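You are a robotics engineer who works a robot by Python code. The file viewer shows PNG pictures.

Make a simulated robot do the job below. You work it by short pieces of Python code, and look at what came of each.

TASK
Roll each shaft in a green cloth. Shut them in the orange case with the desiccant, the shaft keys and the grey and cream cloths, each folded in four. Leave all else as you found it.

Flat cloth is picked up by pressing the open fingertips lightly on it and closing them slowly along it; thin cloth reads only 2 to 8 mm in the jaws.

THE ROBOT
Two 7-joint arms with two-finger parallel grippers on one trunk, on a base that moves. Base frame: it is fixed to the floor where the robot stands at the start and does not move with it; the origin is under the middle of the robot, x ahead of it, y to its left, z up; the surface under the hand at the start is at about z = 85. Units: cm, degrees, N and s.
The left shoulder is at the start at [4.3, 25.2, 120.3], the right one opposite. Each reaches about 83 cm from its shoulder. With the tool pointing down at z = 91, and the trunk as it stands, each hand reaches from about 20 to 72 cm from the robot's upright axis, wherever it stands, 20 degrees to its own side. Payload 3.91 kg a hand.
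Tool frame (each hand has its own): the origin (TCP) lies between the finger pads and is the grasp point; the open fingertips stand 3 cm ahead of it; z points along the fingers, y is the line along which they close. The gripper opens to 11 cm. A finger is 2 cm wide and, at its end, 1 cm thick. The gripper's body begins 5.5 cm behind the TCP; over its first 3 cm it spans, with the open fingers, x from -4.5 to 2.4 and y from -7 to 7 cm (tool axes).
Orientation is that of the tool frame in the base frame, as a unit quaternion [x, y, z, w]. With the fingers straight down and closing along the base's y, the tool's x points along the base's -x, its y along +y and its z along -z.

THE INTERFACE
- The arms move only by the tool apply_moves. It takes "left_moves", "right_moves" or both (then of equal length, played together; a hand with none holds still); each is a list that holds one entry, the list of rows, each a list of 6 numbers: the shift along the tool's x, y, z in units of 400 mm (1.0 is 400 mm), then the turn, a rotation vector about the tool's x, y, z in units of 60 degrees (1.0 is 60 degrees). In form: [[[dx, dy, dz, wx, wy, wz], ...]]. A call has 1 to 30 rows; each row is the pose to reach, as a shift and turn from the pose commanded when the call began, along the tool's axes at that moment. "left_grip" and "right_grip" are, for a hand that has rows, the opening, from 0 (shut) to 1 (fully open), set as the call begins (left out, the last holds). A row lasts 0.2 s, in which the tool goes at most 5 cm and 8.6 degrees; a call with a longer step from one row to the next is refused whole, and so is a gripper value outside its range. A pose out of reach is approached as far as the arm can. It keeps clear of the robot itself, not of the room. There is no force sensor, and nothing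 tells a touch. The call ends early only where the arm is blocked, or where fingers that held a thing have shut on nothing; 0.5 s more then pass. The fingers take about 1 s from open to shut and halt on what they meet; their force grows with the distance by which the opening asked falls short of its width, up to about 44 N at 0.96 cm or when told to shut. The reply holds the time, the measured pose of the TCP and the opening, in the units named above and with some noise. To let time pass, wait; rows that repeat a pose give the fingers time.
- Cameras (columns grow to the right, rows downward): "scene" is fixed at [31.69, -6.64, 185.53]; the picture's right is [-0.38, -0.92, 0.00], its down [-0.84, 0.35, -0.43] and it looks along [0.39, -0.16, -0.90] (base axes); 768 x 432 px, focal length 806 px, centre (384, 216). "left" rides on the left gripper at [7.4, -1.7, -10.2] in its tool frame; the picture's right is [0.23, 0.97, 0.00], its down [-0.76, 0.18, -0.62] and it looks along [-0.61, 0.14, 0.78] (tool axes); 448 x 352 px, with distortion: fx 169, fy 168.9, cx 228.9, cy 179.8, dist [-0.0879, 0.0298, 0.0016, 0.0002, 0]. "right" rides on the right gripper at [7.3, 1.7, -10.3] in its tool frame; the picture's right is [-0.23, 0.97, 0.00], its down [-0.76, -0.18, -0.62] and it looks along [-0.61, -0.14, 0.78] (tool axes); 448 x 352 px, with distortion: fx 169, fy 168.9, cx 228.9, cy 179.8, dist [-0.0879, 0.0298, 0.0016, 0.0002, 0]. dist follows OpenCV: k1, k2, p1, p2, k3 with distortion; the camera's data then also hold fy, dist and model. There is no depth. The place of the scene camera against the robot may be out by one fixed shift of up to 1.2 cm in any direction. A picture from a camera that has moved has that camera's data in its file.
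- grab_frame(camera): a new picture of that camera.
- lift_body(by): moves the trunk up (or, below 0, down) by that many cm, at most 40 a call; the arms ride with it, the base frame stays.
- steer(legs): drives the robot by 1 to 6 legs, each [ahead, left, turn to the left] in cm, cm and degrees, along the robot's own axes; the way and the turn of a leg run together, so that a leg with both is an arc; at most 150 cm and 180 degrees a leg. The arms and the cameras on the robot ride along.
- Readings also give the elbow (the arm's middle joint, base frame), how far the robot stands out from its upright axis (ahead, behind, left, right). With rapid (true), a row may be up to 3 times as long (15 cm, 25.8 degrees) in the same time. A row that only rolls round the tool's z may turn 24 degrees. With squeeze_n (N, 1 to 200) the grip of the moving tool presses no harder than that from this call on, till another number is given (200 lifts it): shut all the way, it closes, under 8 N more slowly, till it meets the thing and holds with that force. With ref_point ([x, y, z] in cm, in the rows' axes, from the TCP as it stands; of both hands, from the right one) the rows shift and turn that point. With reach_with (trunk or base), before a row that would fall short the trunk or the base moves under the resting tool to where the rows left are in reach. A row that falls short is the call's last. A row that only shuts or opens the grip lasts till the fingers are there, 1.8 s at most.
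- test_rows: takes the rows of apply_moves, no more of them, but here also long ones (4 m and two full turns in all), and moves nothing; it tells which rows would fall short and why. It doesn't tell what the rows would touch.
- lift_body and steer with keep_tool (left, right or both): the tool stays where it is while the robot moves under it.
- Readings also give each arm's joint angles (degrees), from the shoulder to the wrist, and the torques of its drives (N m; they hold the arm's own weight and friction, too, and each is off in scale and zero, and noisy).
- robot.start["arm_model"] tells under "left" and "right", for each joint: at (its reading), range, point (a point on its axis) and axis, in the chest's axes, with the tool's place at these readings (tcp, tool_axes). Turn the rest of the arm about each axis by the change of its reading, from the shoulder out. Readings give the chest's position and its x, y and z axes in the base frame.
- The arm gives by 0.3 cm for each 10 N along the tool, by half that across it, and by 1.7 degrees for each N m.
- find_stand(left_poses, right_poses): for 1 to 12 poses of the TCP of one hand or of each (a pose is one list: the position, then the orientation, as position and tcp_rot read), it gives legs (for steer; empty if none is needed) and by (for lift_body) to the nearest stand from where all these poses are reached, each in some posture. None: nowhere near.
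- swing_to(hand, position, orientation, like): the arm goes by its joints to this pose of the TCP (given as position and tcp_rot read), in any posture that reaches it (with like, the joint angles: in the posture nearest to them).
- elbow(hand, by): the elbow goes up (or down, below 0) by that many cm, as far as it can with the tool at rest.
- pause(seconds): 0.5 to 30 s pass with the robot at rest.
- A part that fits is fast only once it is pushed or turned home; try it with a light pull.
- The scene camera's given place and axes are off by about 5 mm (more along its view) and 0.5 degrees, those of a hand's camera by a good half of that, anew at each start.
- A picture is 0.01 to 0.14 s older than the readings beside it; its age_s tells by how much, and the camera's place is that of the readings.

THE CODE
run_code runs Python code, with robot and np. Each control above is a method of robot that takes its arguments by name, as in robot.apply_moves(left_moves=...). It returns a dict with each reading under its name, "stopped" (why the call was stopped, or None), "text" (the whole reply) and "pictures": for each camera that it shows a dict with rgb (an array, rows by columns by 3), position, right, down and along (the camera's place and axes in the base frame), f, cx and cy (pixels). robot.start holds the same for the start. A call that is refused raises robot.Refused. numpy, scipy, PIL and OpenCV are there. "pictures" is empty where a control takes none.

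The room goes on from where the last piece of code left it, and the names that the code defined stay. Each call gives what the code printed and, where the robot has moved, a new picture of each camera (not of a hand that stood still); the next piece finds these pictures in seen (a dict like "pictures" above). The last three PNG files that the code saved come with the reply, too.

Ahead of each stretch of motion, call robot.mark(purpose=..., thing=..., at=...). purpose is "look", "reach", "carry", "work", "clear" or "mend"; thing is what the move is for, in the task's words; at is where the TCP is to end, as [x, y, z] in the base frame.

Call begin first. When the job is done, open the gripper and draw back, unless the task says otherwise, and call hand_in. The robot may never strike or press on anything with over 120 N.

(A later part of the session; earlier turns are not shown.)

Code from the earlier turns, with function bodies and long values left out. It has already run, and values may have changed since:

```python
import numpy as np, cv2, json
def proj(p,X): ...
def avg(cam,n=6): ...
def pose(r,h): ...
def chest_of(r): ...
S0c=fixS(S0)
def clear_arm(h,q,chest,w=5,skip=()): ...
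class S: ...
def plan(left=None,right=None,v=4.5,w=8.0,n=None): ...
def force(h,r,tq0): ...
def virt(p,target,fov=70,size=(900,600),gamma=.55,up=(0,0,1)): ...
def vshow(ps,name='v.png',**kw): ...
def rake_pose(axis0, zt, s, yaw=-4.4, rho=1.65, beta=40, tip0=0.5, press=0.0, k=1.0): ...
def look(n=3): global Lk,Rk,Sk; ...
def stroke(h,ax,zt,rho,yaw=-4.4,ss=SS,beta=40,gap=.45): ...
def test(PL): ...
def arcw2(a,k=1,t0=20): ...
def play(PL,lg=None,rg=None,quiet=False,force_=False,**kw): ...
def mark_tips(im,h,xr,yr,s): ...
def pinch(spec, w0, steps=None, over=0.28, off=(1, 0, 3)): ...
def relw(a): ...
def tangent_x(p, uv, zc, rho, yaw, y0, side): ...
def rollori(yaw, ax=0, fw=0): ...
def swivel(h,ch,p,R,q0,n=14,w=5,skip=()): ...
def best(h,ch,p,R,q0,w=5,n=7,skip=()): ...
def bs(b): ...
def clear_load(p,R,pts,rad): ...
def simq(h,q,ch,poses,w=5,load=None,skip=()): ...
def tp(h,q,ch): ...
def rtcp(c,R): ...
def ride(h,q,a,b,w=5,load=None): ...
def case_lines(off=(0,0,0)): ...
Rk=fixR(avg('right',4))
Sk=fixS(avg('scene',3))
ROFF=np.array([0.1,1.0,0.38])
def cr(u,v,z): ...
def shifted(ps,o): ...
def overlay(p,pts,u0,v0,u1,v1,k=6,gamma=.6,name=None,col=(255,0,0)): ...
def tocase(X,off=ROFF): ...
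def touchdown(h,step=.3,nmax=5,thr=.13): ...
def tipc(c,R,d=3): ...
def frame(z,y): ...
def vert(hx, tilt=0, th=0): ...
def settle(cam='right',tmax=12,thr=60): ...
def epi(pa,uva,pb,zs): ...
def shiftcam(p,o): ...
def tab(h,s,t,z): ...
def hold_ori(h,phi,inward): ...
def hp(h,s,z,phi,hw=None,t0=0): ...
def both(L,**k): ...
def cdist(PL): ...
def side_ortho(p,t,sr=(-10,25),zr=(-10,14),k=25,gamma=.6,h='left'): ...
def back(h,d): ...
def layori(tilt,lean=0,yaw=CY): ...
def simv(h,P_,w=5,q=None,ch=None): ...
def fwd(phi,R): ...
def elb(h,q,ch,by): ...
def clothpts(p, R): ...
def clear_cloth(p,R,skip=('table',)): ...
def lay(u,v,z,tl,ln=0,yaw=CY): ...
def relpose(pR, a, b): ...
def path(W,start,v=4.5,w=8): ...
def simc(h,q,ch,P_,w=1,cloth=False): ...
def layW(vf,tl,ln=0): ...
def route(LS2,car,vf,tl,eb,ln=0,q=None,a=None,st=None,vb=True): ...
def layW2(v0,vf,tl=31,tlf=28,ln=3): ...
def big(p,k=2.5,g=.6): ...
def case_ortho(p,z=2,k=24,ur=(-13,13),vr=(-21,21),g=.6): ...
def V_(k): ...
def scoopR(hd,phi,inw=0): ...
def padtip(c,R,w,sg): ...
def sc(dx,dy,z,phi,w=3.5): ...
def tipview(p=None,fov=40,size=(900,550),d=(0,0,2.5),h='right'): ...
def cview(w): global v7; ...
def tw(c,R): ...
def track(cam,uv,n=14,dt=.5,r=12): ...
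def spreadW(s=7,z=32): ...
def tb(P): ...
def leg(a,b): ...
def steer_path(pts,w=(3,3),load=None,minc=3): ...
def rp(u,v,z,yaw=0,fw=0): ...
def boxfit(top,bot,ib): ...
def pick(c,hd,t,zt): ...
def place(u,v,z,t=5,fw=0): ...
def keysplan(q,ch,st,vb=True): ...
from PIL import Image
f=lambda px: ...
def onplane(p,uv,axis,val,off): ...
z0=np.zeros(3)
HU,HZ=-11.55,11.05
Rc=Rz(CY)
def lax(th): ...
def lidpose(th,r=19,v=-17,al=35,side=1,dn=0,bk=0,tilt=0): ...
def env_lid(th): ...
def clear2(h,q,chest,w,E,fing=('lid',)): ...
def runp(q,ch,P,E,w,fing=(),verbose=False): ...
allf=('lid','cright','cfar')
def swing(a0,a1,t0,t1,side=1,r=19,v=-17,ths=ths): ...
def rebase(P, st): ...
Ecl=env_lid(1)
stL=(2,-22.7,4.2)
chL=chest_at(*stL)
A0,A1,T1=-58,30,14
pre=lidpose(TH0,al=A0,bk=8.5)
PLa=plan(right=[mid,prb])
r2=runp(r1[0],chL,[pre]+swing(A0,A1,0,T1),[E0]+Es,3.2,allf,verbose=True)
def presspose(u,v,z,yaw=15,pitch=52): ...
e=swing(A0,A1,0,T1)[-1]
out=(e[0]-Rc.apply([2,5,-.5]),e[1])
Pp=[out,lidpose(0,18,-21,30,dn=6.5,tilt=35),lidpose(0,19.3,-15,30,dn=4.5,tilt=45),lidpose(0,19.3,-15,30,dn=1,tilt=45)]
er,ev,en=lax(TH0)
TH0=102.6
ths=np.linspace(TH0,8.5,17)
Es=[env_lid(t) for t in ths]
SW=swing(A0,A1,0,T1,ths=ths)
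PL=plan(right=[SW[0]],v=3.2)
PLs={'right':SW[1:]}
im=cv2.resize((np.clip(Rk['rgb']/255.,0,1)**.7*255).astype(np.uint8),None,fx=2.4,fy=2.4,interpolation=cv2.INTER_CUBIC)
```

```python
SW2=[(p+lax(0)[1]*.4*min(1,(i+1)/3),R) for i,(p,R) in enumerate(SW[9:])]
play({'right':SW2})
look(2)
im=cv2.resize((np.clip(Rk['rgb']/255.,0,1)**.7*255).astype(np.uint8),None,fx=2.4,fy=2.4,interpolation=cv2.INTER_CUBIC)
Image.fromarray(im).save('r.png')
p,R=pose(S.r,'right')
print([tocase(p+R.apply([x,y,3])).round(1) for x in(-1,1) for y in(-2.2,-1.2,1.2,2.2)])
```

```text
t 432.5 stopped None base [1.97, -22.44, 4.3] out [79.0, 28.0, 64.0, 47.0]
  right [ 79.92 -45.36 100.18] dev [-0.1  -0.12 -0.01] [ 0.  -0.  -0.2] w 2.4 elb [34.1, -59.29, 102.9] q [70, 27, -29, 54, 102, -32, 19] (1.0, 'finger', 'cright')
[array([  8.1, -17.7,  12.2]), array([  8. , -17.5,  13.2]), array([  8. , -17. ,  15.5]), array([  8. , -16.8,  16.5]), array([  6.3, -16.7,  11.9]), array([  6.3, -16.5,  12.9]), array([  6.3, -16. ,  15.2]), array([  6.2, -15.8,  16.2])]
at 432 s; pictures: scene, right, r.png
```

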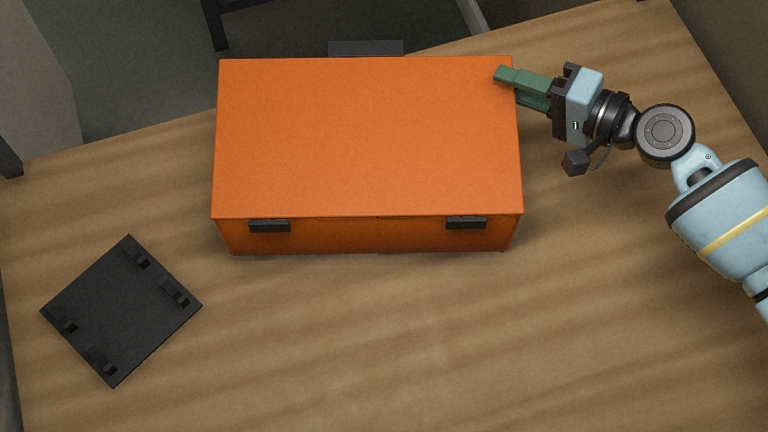

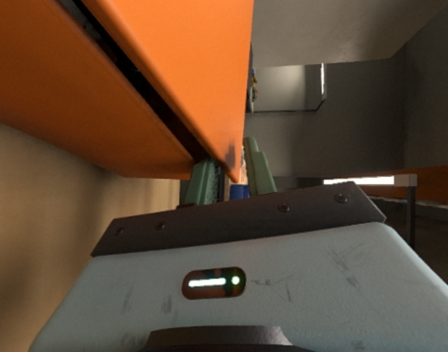

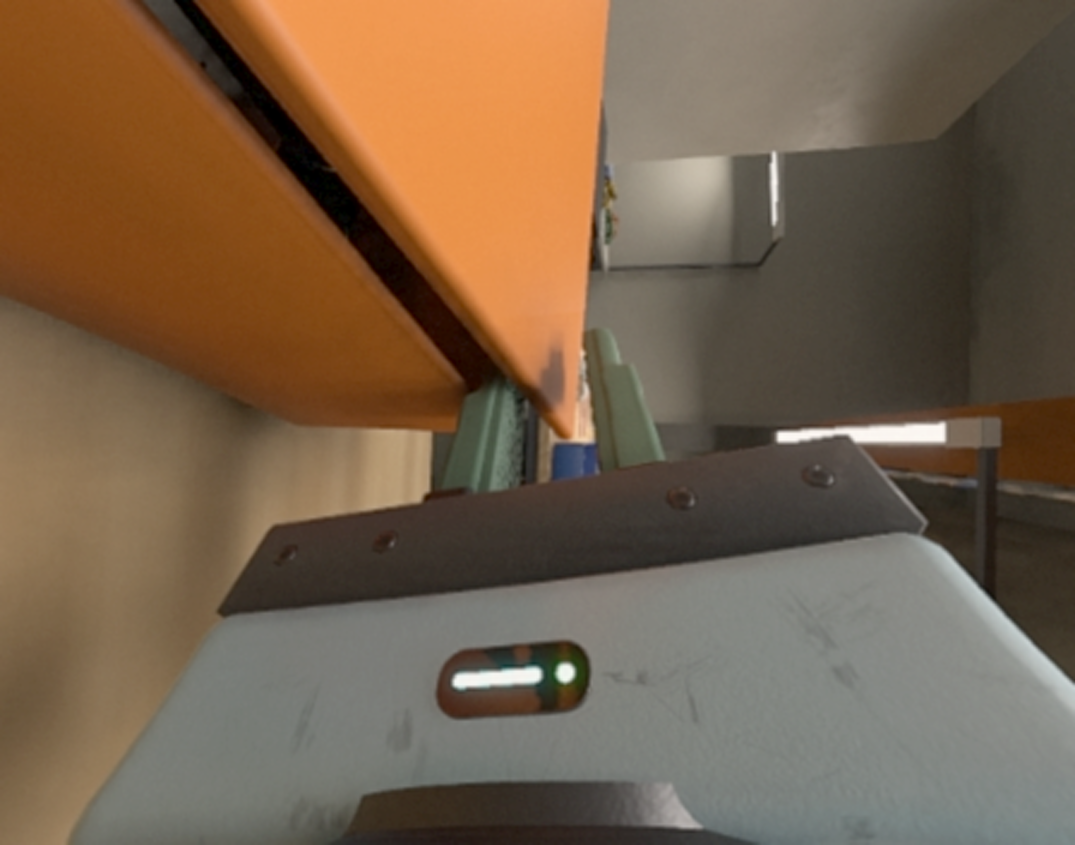

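```python
p,R=S.cmd['right']
o1=(p+Rc.apply([-.9,-1.6,-.3]),R);o2=(p+Rc.apply([-2.2,-4.6,-.45]),R)
robot.mark(purpose='clear',thing='orange case lid',at=[float(x) for x in o2[0]])
PL=plan(right=[o1,o2],v=1.3)
print(runp(np.array(S.r['right_joint angles'],float),chest_of(S.r),PL['right'],Ecl,2.4,allf))
play(PL)
look(3)
im=cv2.resize((np.clip(Rk['rgb']/255.,0,1)**.8*255).astype(np.uint8),None,fx=2.6,fy=2.6,interpolation=cv2.INTER_CUBIC)
Image.fromarray(im).save('r.png')
Image.fromarray(cv2.resize(Sk['rgb'][30:270,190:600],None,fx=3,fy=3,interpolation=cv2.INTER_CUBIC)).save('s.png')
SkL=Sk;RkL=Rk
```

```text
(array([ 62.32,  34.42, -27.89,  64.76, 102.28, -31.19,  23.11]), (5.1, 'body', 'lid', 0), 52, np.float64(0.0), 3)
t 433.8 stopped None base [1.97, -22.44, 4.3] out [75.0, 28.0, 64.0, 51.0]
  right [ 76.2  -48.79  99.77] dev [-0.09 -0.07  0.03] [-0.  -0.1 -0.1] w 2.4 elb [30.6, -63.93, 101.7] q [63, 35, -30, 65, 104, -30, 23] (1.5, 'finger', 'cright')
at 434 s; pictures: scene, right, r.png, s.png
```

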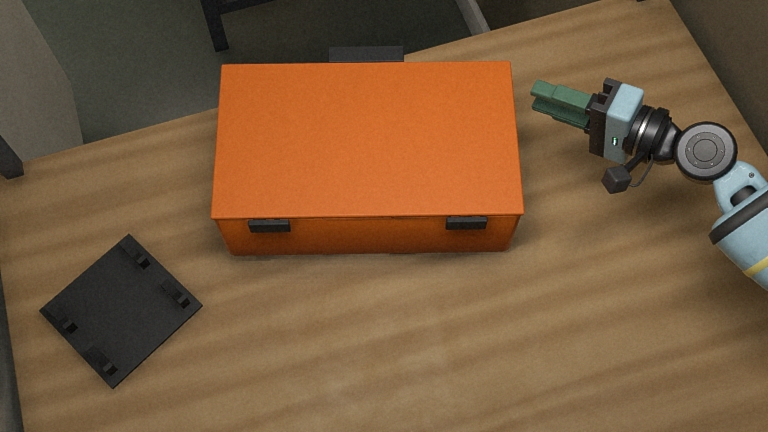

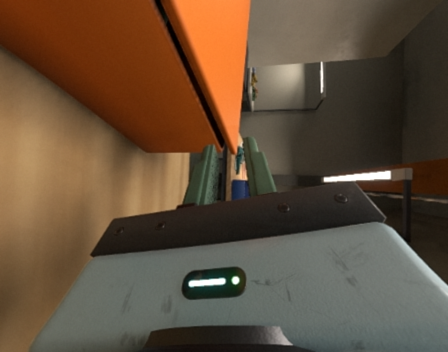

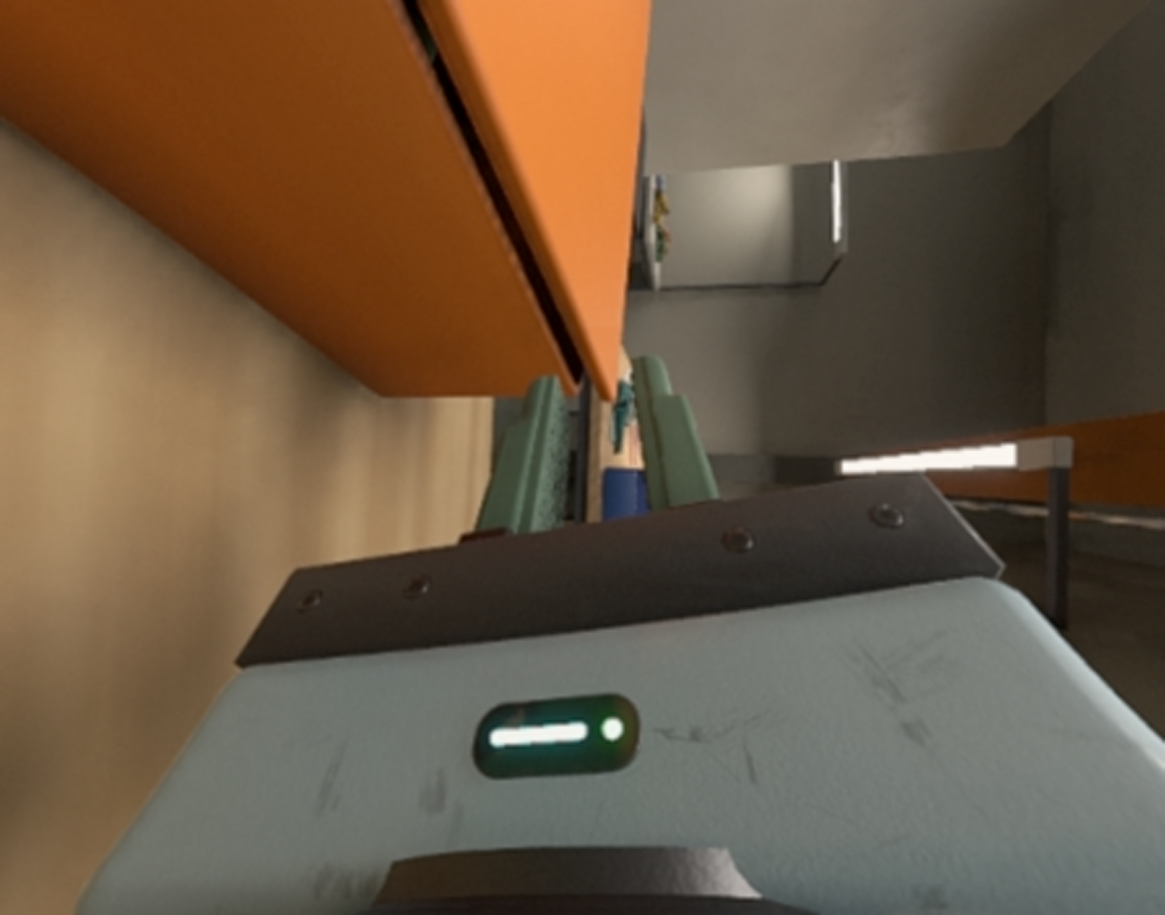

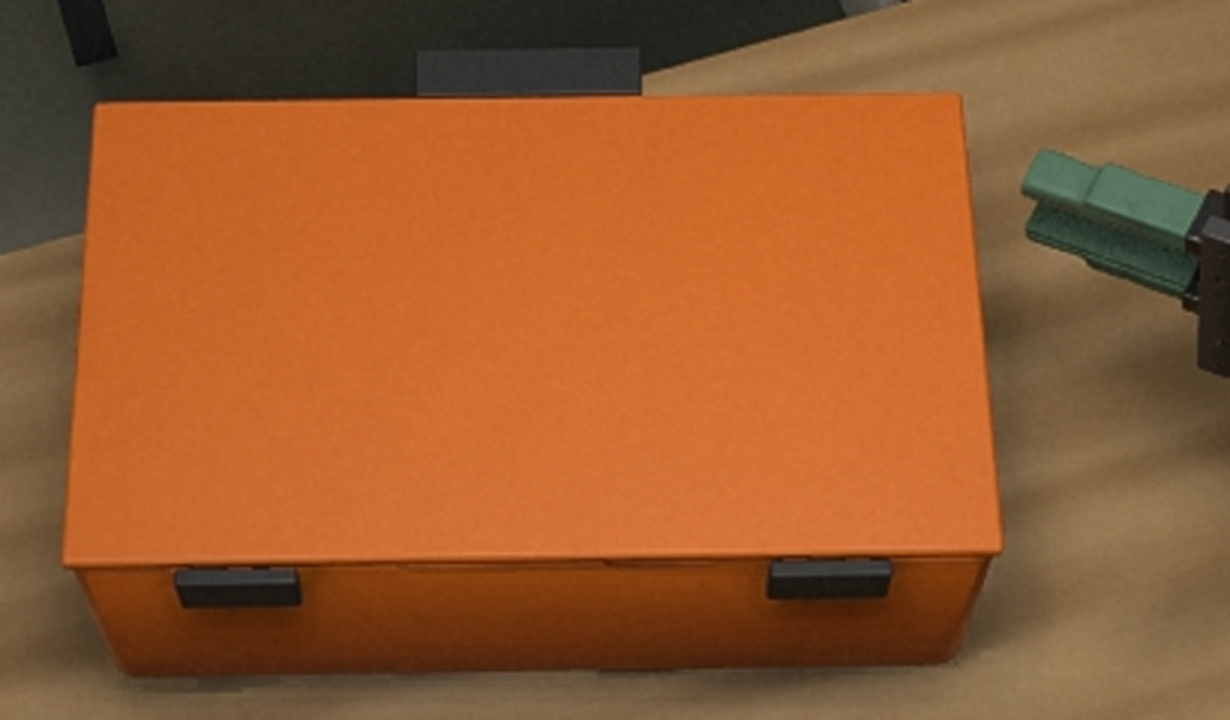

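```python
g=lambda px: np.array(px)/2.6-.31
print([onplane(Rk,g(px),1,-19.1,ROFF) for px in[(572,393),(603,398),(615,398),(402,0),(414,0),(443,0)]])
print([onplane(Sk,np.array(px)/3-.33+[190,30],2,z,z0) for px,z in[((96,102),12.7),((961,94),12.7),((63,565),11.7),((1002,550),11.7)]])
qn=np.array(S.r['right_joint angles'],float);chn=chest_of(S.r)
def pp(dn,v=-15.5,r=19.3,al=38,t=40): return lidpose(0,r,v,al,dn=dn,tilt=t)
W=[lidpose(0,17.5,-21,33,dn=6,tilt=27),pp(4.2),pp(2.6)]
PL=plan(right=W)
q3=runp(qn,chn,PL['right']+[pp(1),pp(0)],Ecl,.5,allf,verbose=True)
test(PL)
p,R=pp(2.6);print([tocase(p+R.apply([x,y,3])).round(1) for x in(-1,1) for y in(-1,1)])
```

```text
[array([  8.78, -19.1 ,  11.78]), array([  9.26, -19.1 ,  13.12]), array([  9.26, -19.1 ,  13.67]), array([ -4.99, -19.1 ,  11.95]), array([ -4.96, -19.1 ,  12.16]), array([ -4.9 , -19.1 ,  12.66])]
[array([11.1 , 19.03, 12.7 ]), array([ 10.81, -19.1 ,  12.7 ]), array([-10.97,  19.07,  11.7 ]), array([-11.01, -19.05,  11.7 ])]
0 [ 77. -49. 101.] [69, 39, -39, 67, 95, -31, 42] 0.0 (7.6, 'upper', 'wall') [ 32. -65. 105.] 57
1 [ 77. -49. 103.] [76, 41, -45, 67, 88, -36, 57] 0.0 (7.2, 'upper', 'wall') [ 33. -66. 107.] 57
2 [ 78. -48. 104.] [82, 39, -49, 64, 82, -42, 66] 0.0 (8.5, 'upper', 'wall') [ 35. -65. 110.] 58
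3 [ 80. -45. 103.] [88, 32, -54, 55, 76, -46, 72] 0.0 (6.6, 'body', 'lid') [ 37. -61. 111.] 59
4 [ 81. -44. 101.] [90, 27, -56, 47, 74, -47, 73] 0.0 (4.2, 'body', 'lid') [ 39. -58. 112.] 61
5 [ 81. -44. 100.] [89, 26, -56, 46, 74, -46, 71] 0.0 (3.3, 'body', 'lid') [ 39. -58. 111.] 61
6 [ 81. -44.  99.] [88, 26, -56, 45, 74, -45, 70] 0.0 (3.0, 'body', 'lid') [ 39. -58. 111.] 61
every row is in reach
[array([  8.1, -16.6,  13.2]), array([  8.9, -15.6,  14.8]), array([  6.6, -15.4,  13.2]), array([  7.4, -14.4,  14.8])]
at 434 s; pictures: scene
```

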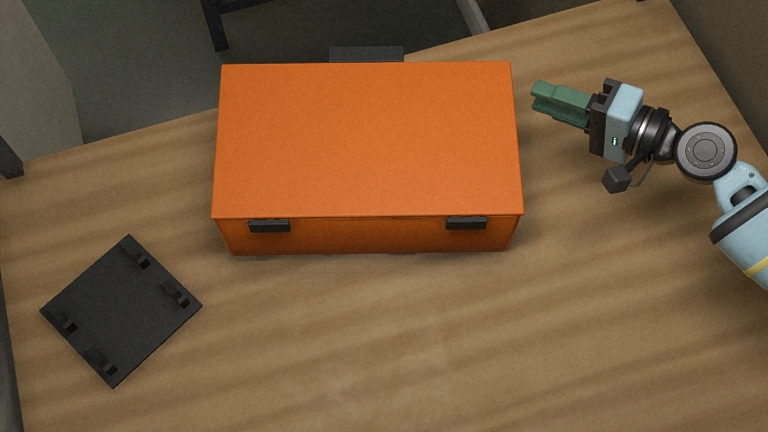

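```python
robot.mark(purpose='work',thing='orange case lid',at=[float(x) for x in pp(.8)[0]])
play(PL,rg=0)
tq0=np.array(S.r['right_joint torques'])
def lidedge(Sk):
    im=Sk['rgb'].astype(float);s=(im[...,0]-im[...,2]);out=[]
    for c0,c1 in((235,320),(420,480)):
        col=s[50:85,c0:c1].mean(1);hi=col[-6:].mean();lo=col[:4].mean();m=(hi+lo)/2
        i=np.argmax(col>m);out.append(round(50+i-1+(m-col[i-1])/(col[i]-col[i-1]),2))
    return out
print('edge rest',lidedge(SkL))
for dn in (1.9,1.4,1.0):
    r=play({'right':[pp(dn)]},quiet=True)
    p,R=pose(r,'right');F=force('right',r,tq0)
    Sx=avg('scene',1)
    print(dn,'low z',min(tocase(p+R.apply([x,-1,3]))[2] for x in(-1,1)).round(2),'dev',(p-S.cmd['right'][0]).round(2),F,lidedge(Sx))
    if abs(F[2])>30: break
look(2)
im=cv2.resize((np.clip(Rk['rgb']/255.,0,1)**.8*255).astype(np.uint8),None,fx=2.6,fy=2.6,interpolation=cv2.INTER_CUBIC)
Image.fromarray(im).save('r.png')
```

```text
t 435.7 stopped None base [1.97, -22.44, 4.3] out [80.0, 28.0, 64.0, 46.0]
  right [ 81.25 -43.85 101.44] dev [-0.08 -0.04  0.03] [-0.1  0.1  0.1] w 0.0 elb [38.7, -58.01, 111.72] q [90, 27, -54, 47, 73, -48, 72] (3.8, 'finger', 'cfar')
edge rest [np.float64(62.98), np.float64(61.15)]
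1.9 low z 13.02 dev [-0.01 -0.07  0.48] [-0.27  0.83 -5.09] [np.float64(63.72), np.float64(61.82)]
1.4 low z 12.4 dev [-0.04 -0.07  0.36] [ 4.36  1.34 -5.14] [np.float64(67.03), np.float64(65.22)]
1.0 low z 12.36 dev [-0.05 -0.07  0.71] [ 3.73  1.82 -9.79] [np.float64(67.02), np.float64(65.23)]
at 437 s; pictures: scene, right, r.png
```

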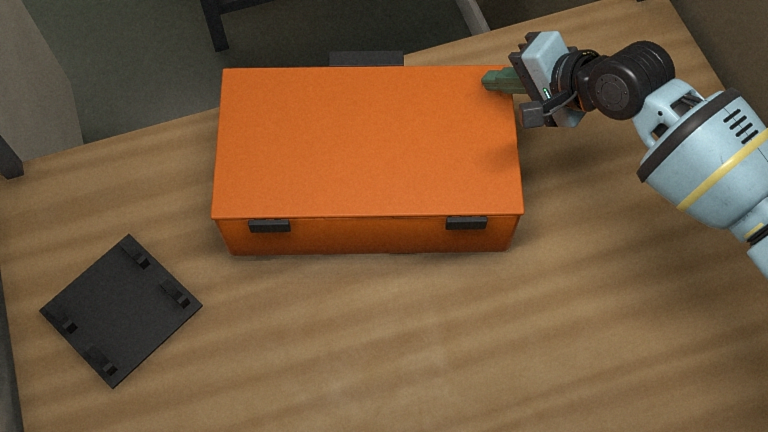

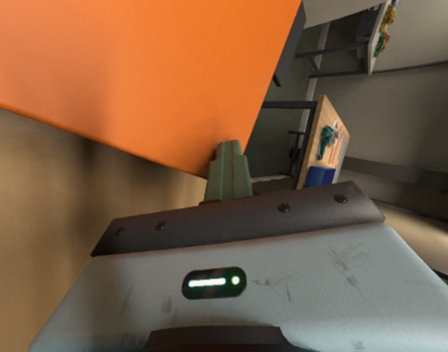

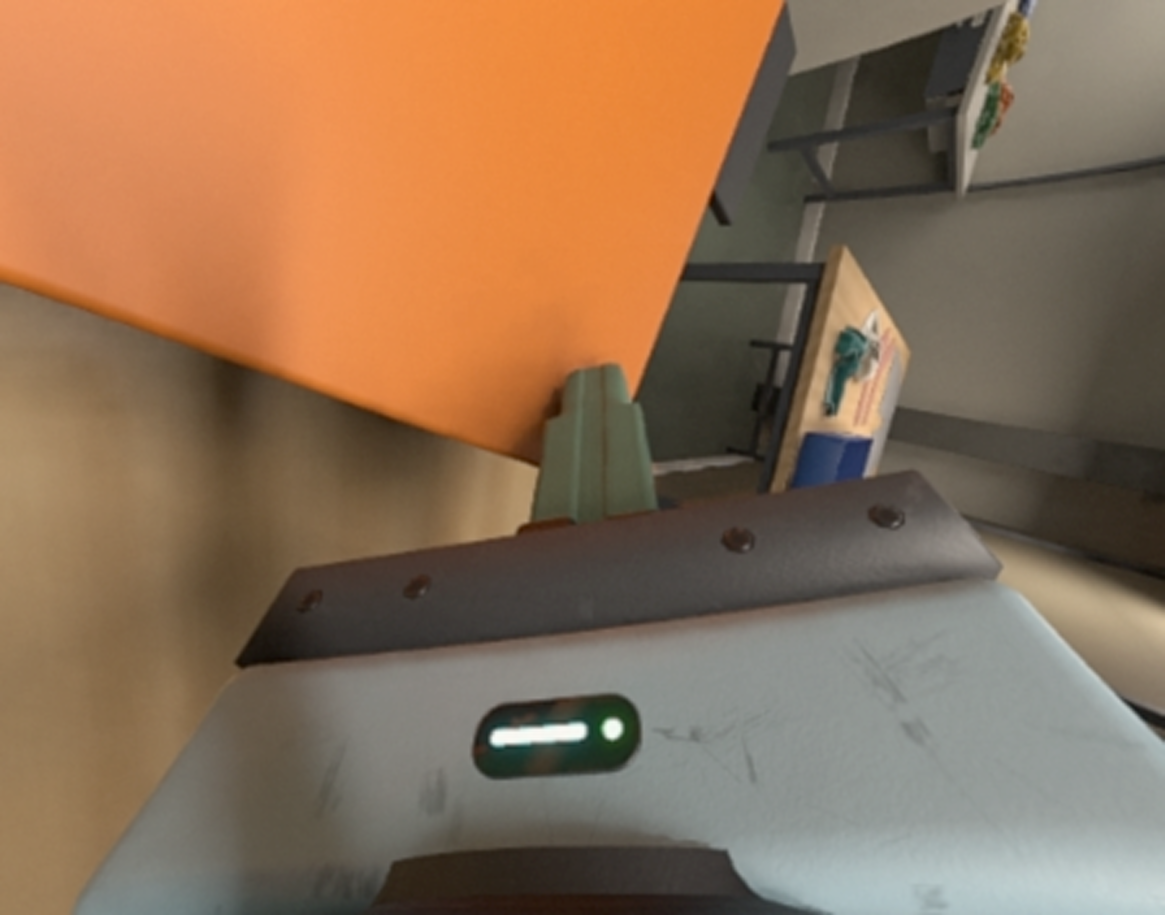

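```python
w1=lidpose(0,18,-18,38,dn=5.5,tilt=38)
w2=lidpose(0,11,-27,42,dn=11,tilt=27)
robot.mark(purpose='clear',thing='orange case',at=[float(x) for x in w2[0]])
Ecl=env_lid(0)
qn=np.array(S.r['right_joint angles'],float);chn=chest_of(S.r)
P_a=path([w1],S.cmd['right'],v=3);P_b=path([w2],w1)
ra=runp(qn,chn,P_a,Ecl,.5,allf);print(ra)
print(runp(ra[0],chn,P_b,Ecl,11,(),verbose=True))
print(clear_arm('left',S.r['left_joint angles'],chn,11))
```

```text
(array([ 87.97,  33.75, -53.36,  59.29,  71.74, -49.58,  77.96]), (5.6, 'body', 'lid', 0), 51, np.float64(0.0), 6)
0 [ 76. -48. 106.] [84, 43, -52, 74, 69, -48, 87] 0.0 (4.3, 'finger', 'lid') [ 34. -66. 111.] 55
1 [ 72. -50. 108.] [79, 51, -50, 86, 67, -45, 94] 0.0 (2.8, 'upper', 'wall') [ 31. -70. 111.] 51
2 [ 69. -52. 109.] [75, 58, -47, 96, 65, -42, 100] 0.0 (-0.6, 'upper', 'wall') [ 27. -73. 111.] 47
(array([ 75.1 ,  58.19, -47.23,  96.17,  64.56, -41.72, 100.12]), (-0.6, 'upper', 'wall', 2), 48, np.float64(0.0), 15)
(5.0, 'fore', 'cab')
at 437 s; pictures: none, as the robot has not moved
```

```python
for a in [(18,-22,40,14,32),(19,-24,38,12,25),(18,-21,45,16,35),(19,-23,42,13,22),(17,-19,48,17,30)]:
    w2=lidpose(0,a[0],a[1],a[2],dn=a[3],tilt=a[4]);P_b=path([w2],w1)
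    rb=runp(ra[0],chn,P_b,Ecl,11,());print(a,len(P_b),rb,clear2('right',rb[0],chn,11,Ecl,()),clear2('right',rb[0],chn,11,[b for b in Ecl if b.name=='wall'],()),tocase(w2[0]+w2[1].apply([7.3,1.7,-10.3])).round(1))
```

```text
(18, -22, 40, 14, 32) 3 (array([ 90.16,  41.57, -49.91,  69.16,  72.47, -51.54,  82.74]), (3.7, 'finger', 'lid', 0), 60, np.float64(0.0), 4) (7.3, 'upper', 'wall') (7.3, 'upper', 'wall') [ -5.8 -25.3  33.9]
(19, -24, 38, 12, 25) 2 (array([ 83.35,  43.95, -45.71,  68.7 ,  79.91, -42.61,  71.7 ]), (4.8, 'finger', 'lid', 0), 62, np.float64(0.0), 6) (5.8, 'upper', 'wall') (5.8, 'upper', 'wall') [ -5.3 -28.4  30.6]
(18, -21, 45, 16, 35) 3 (array([ 94.71,  39.33, -52.55,  69.05,  65.88, -56.44,  92.69]), (4.1, 'finger', 'lid', 0), 59, np.float64(0.0), 6) (8.5, 'upper', 'wall') (8.5, 'upper', 'wall') [ -5.7 -22.9  36.4]
(19, -23, 42, 13, 22) 3 (array([ 82.86,  44.15, -47.  ,  72.68,  71.29, -38.23,  82.7 ]), (3.3, 'finger', 'lid', 0), 61, np.float64(0.0), 6) (5.8, 'upper', 'wall') (5.8, 'upper', 'wall') [ -5.8 -26.8  31. ]
(17, -19, 48, 17, 30) 3 (array([ 92.92,  39.47, -52.96,  75.49,  57.42, -52.87, 103.55]), (3.9, 'finger', 'lid', 0), 59, np.float64(0.0), 10) (8.4, 'upper', 'wall') (8.4, 'upper', 'wall') [ -7.4 -20.7  36.5]
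at 437 s; pictures: none, as the robot has not moved
```

```python
w2=lidpose(0,19,-24,39,dn=13,tilt=26)
robot.mark(purpose='clear',thing='orange case',at=[float(x) for x in w2[0]])
play({'right':P_a},quiet=True)
P_b=path([w2],w1,v=3.2)
play({'right':P_b,'left':[S.cmd['left']]*len(P_b)},lg=11,rg=11)
look(4)
print('edge rest',lidedge(SkL),'now',lidedge(Sk))
im=cv2.resize((np.clip(Rk['rgb']/255.,0,1)**.8*255).astype(np.uint8),None,fx=2.6,fy=2.6,interpolation=cv2.INTER_CUBIC)
Image.fromarray(im).save('r.png')
Image.fromarray(np.vstack([S0c['rgb'],Sk['rgb']]).astype(np.uint8)).save('s.png')
im=cv2.resize((np.clip(Lk['rgb']/255.,0,1)**.7*255).astype(np.uint8),None,fx=2.6,fy=2.6,interpolation=cv2.INTER_CUBIC)
Image.fromarray(im).save('l.png')
```

```text
t 439.8 stopped None base [1.97, -22.44, 4.3] out [78.0, 28.0, 64.0, 55.0]
  right [ 77.51 -51.87 111.32] dev [-0.06 -0.1   0.12] [-0.3 -0.1 -0.2] w 11.01 elb [33.6, -67.5, 111.9] q [85, 45, -47, 70, 78, -44, 76] (6.6, 'upper', 'wall')
  left [48.11 12.63 98.63] dev [-0.07  0.04  0.  ] [-0.1 -0.1 -0.1] w 11.01 elb [11.11, 35.59, 118.09] q [98, 80, -98, 129, 32, -39, 60] (4.9, 'fore', 'cab')
edge rest [np.float64(62.98), np.float64(61.15)] now [np.float64(67.03), np.float64(65.24)]
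at 440 s; pictures: scene, right, left, r.png, s.png, l.png
```

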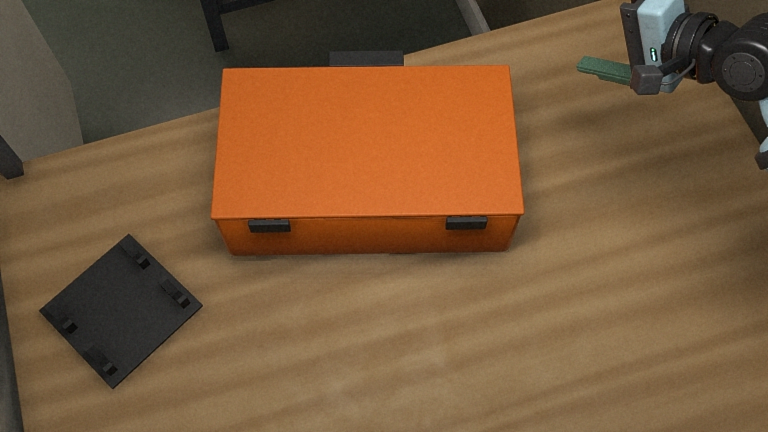

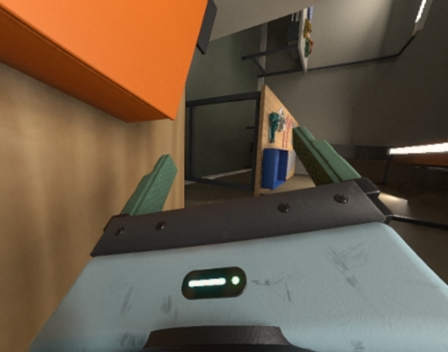

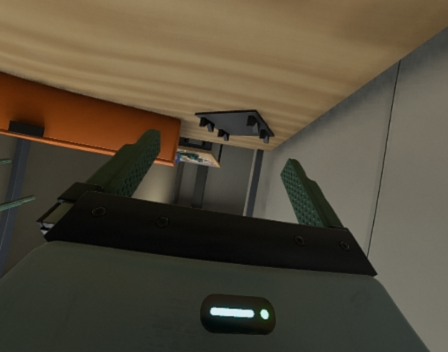

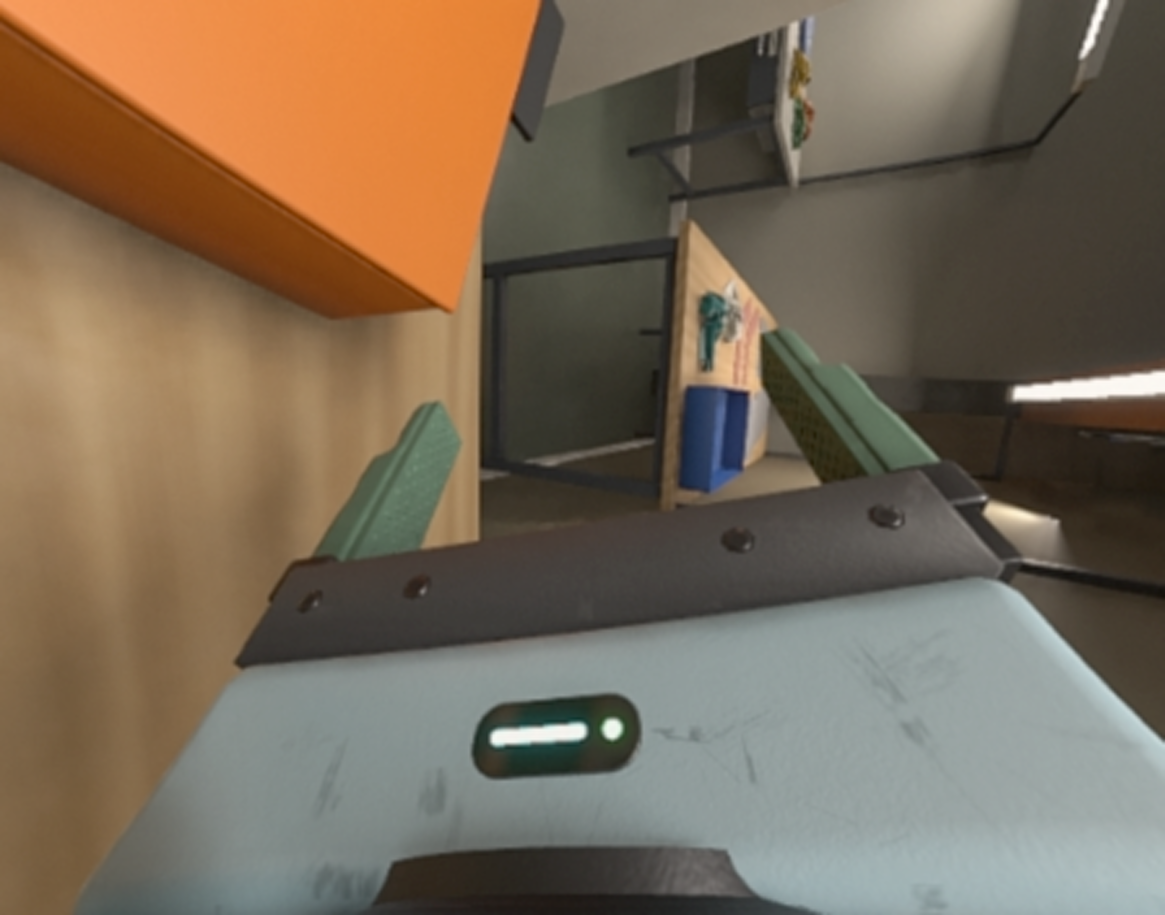

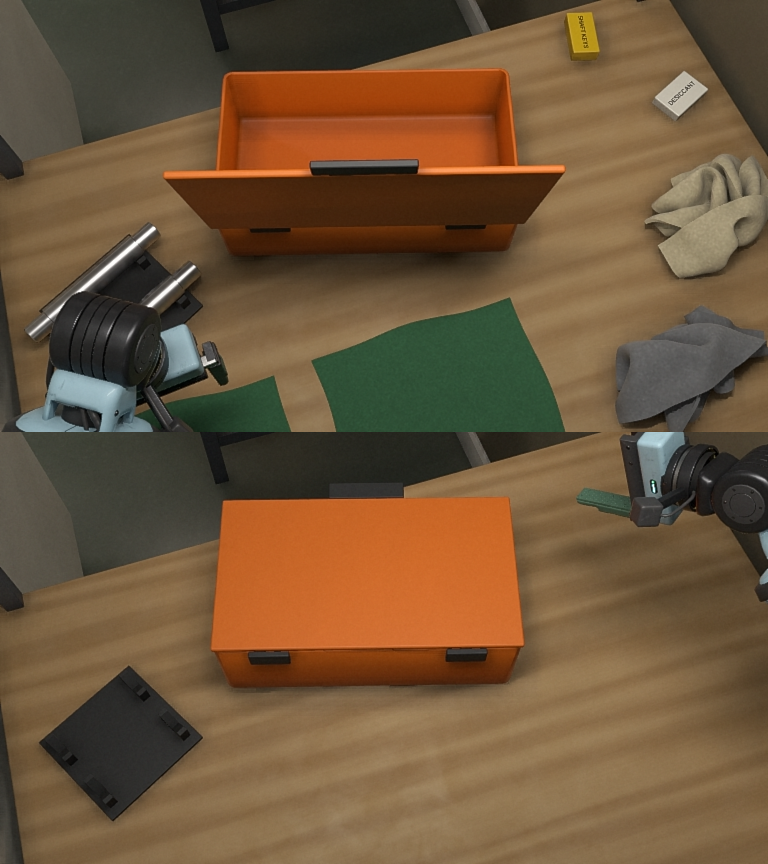

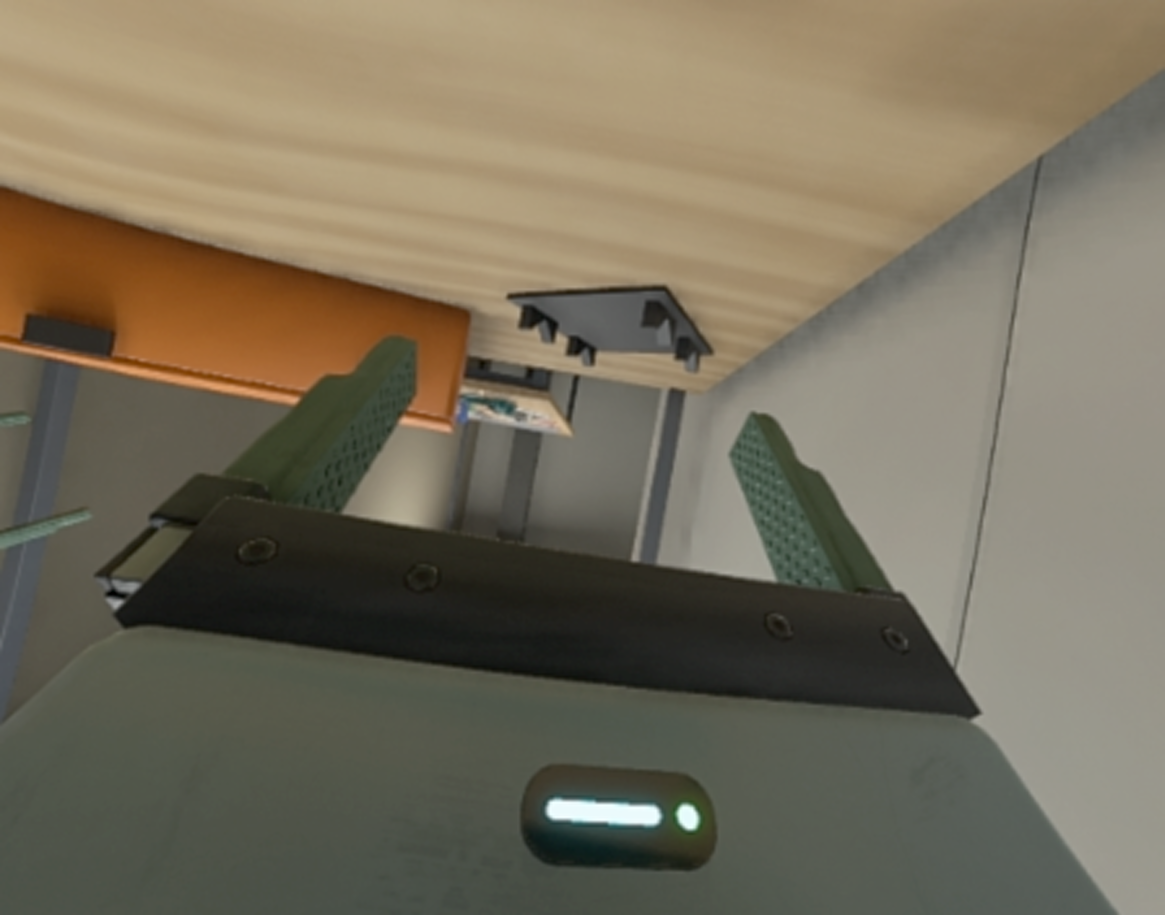

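Request:
hand_in()

```text
Handed in.
```

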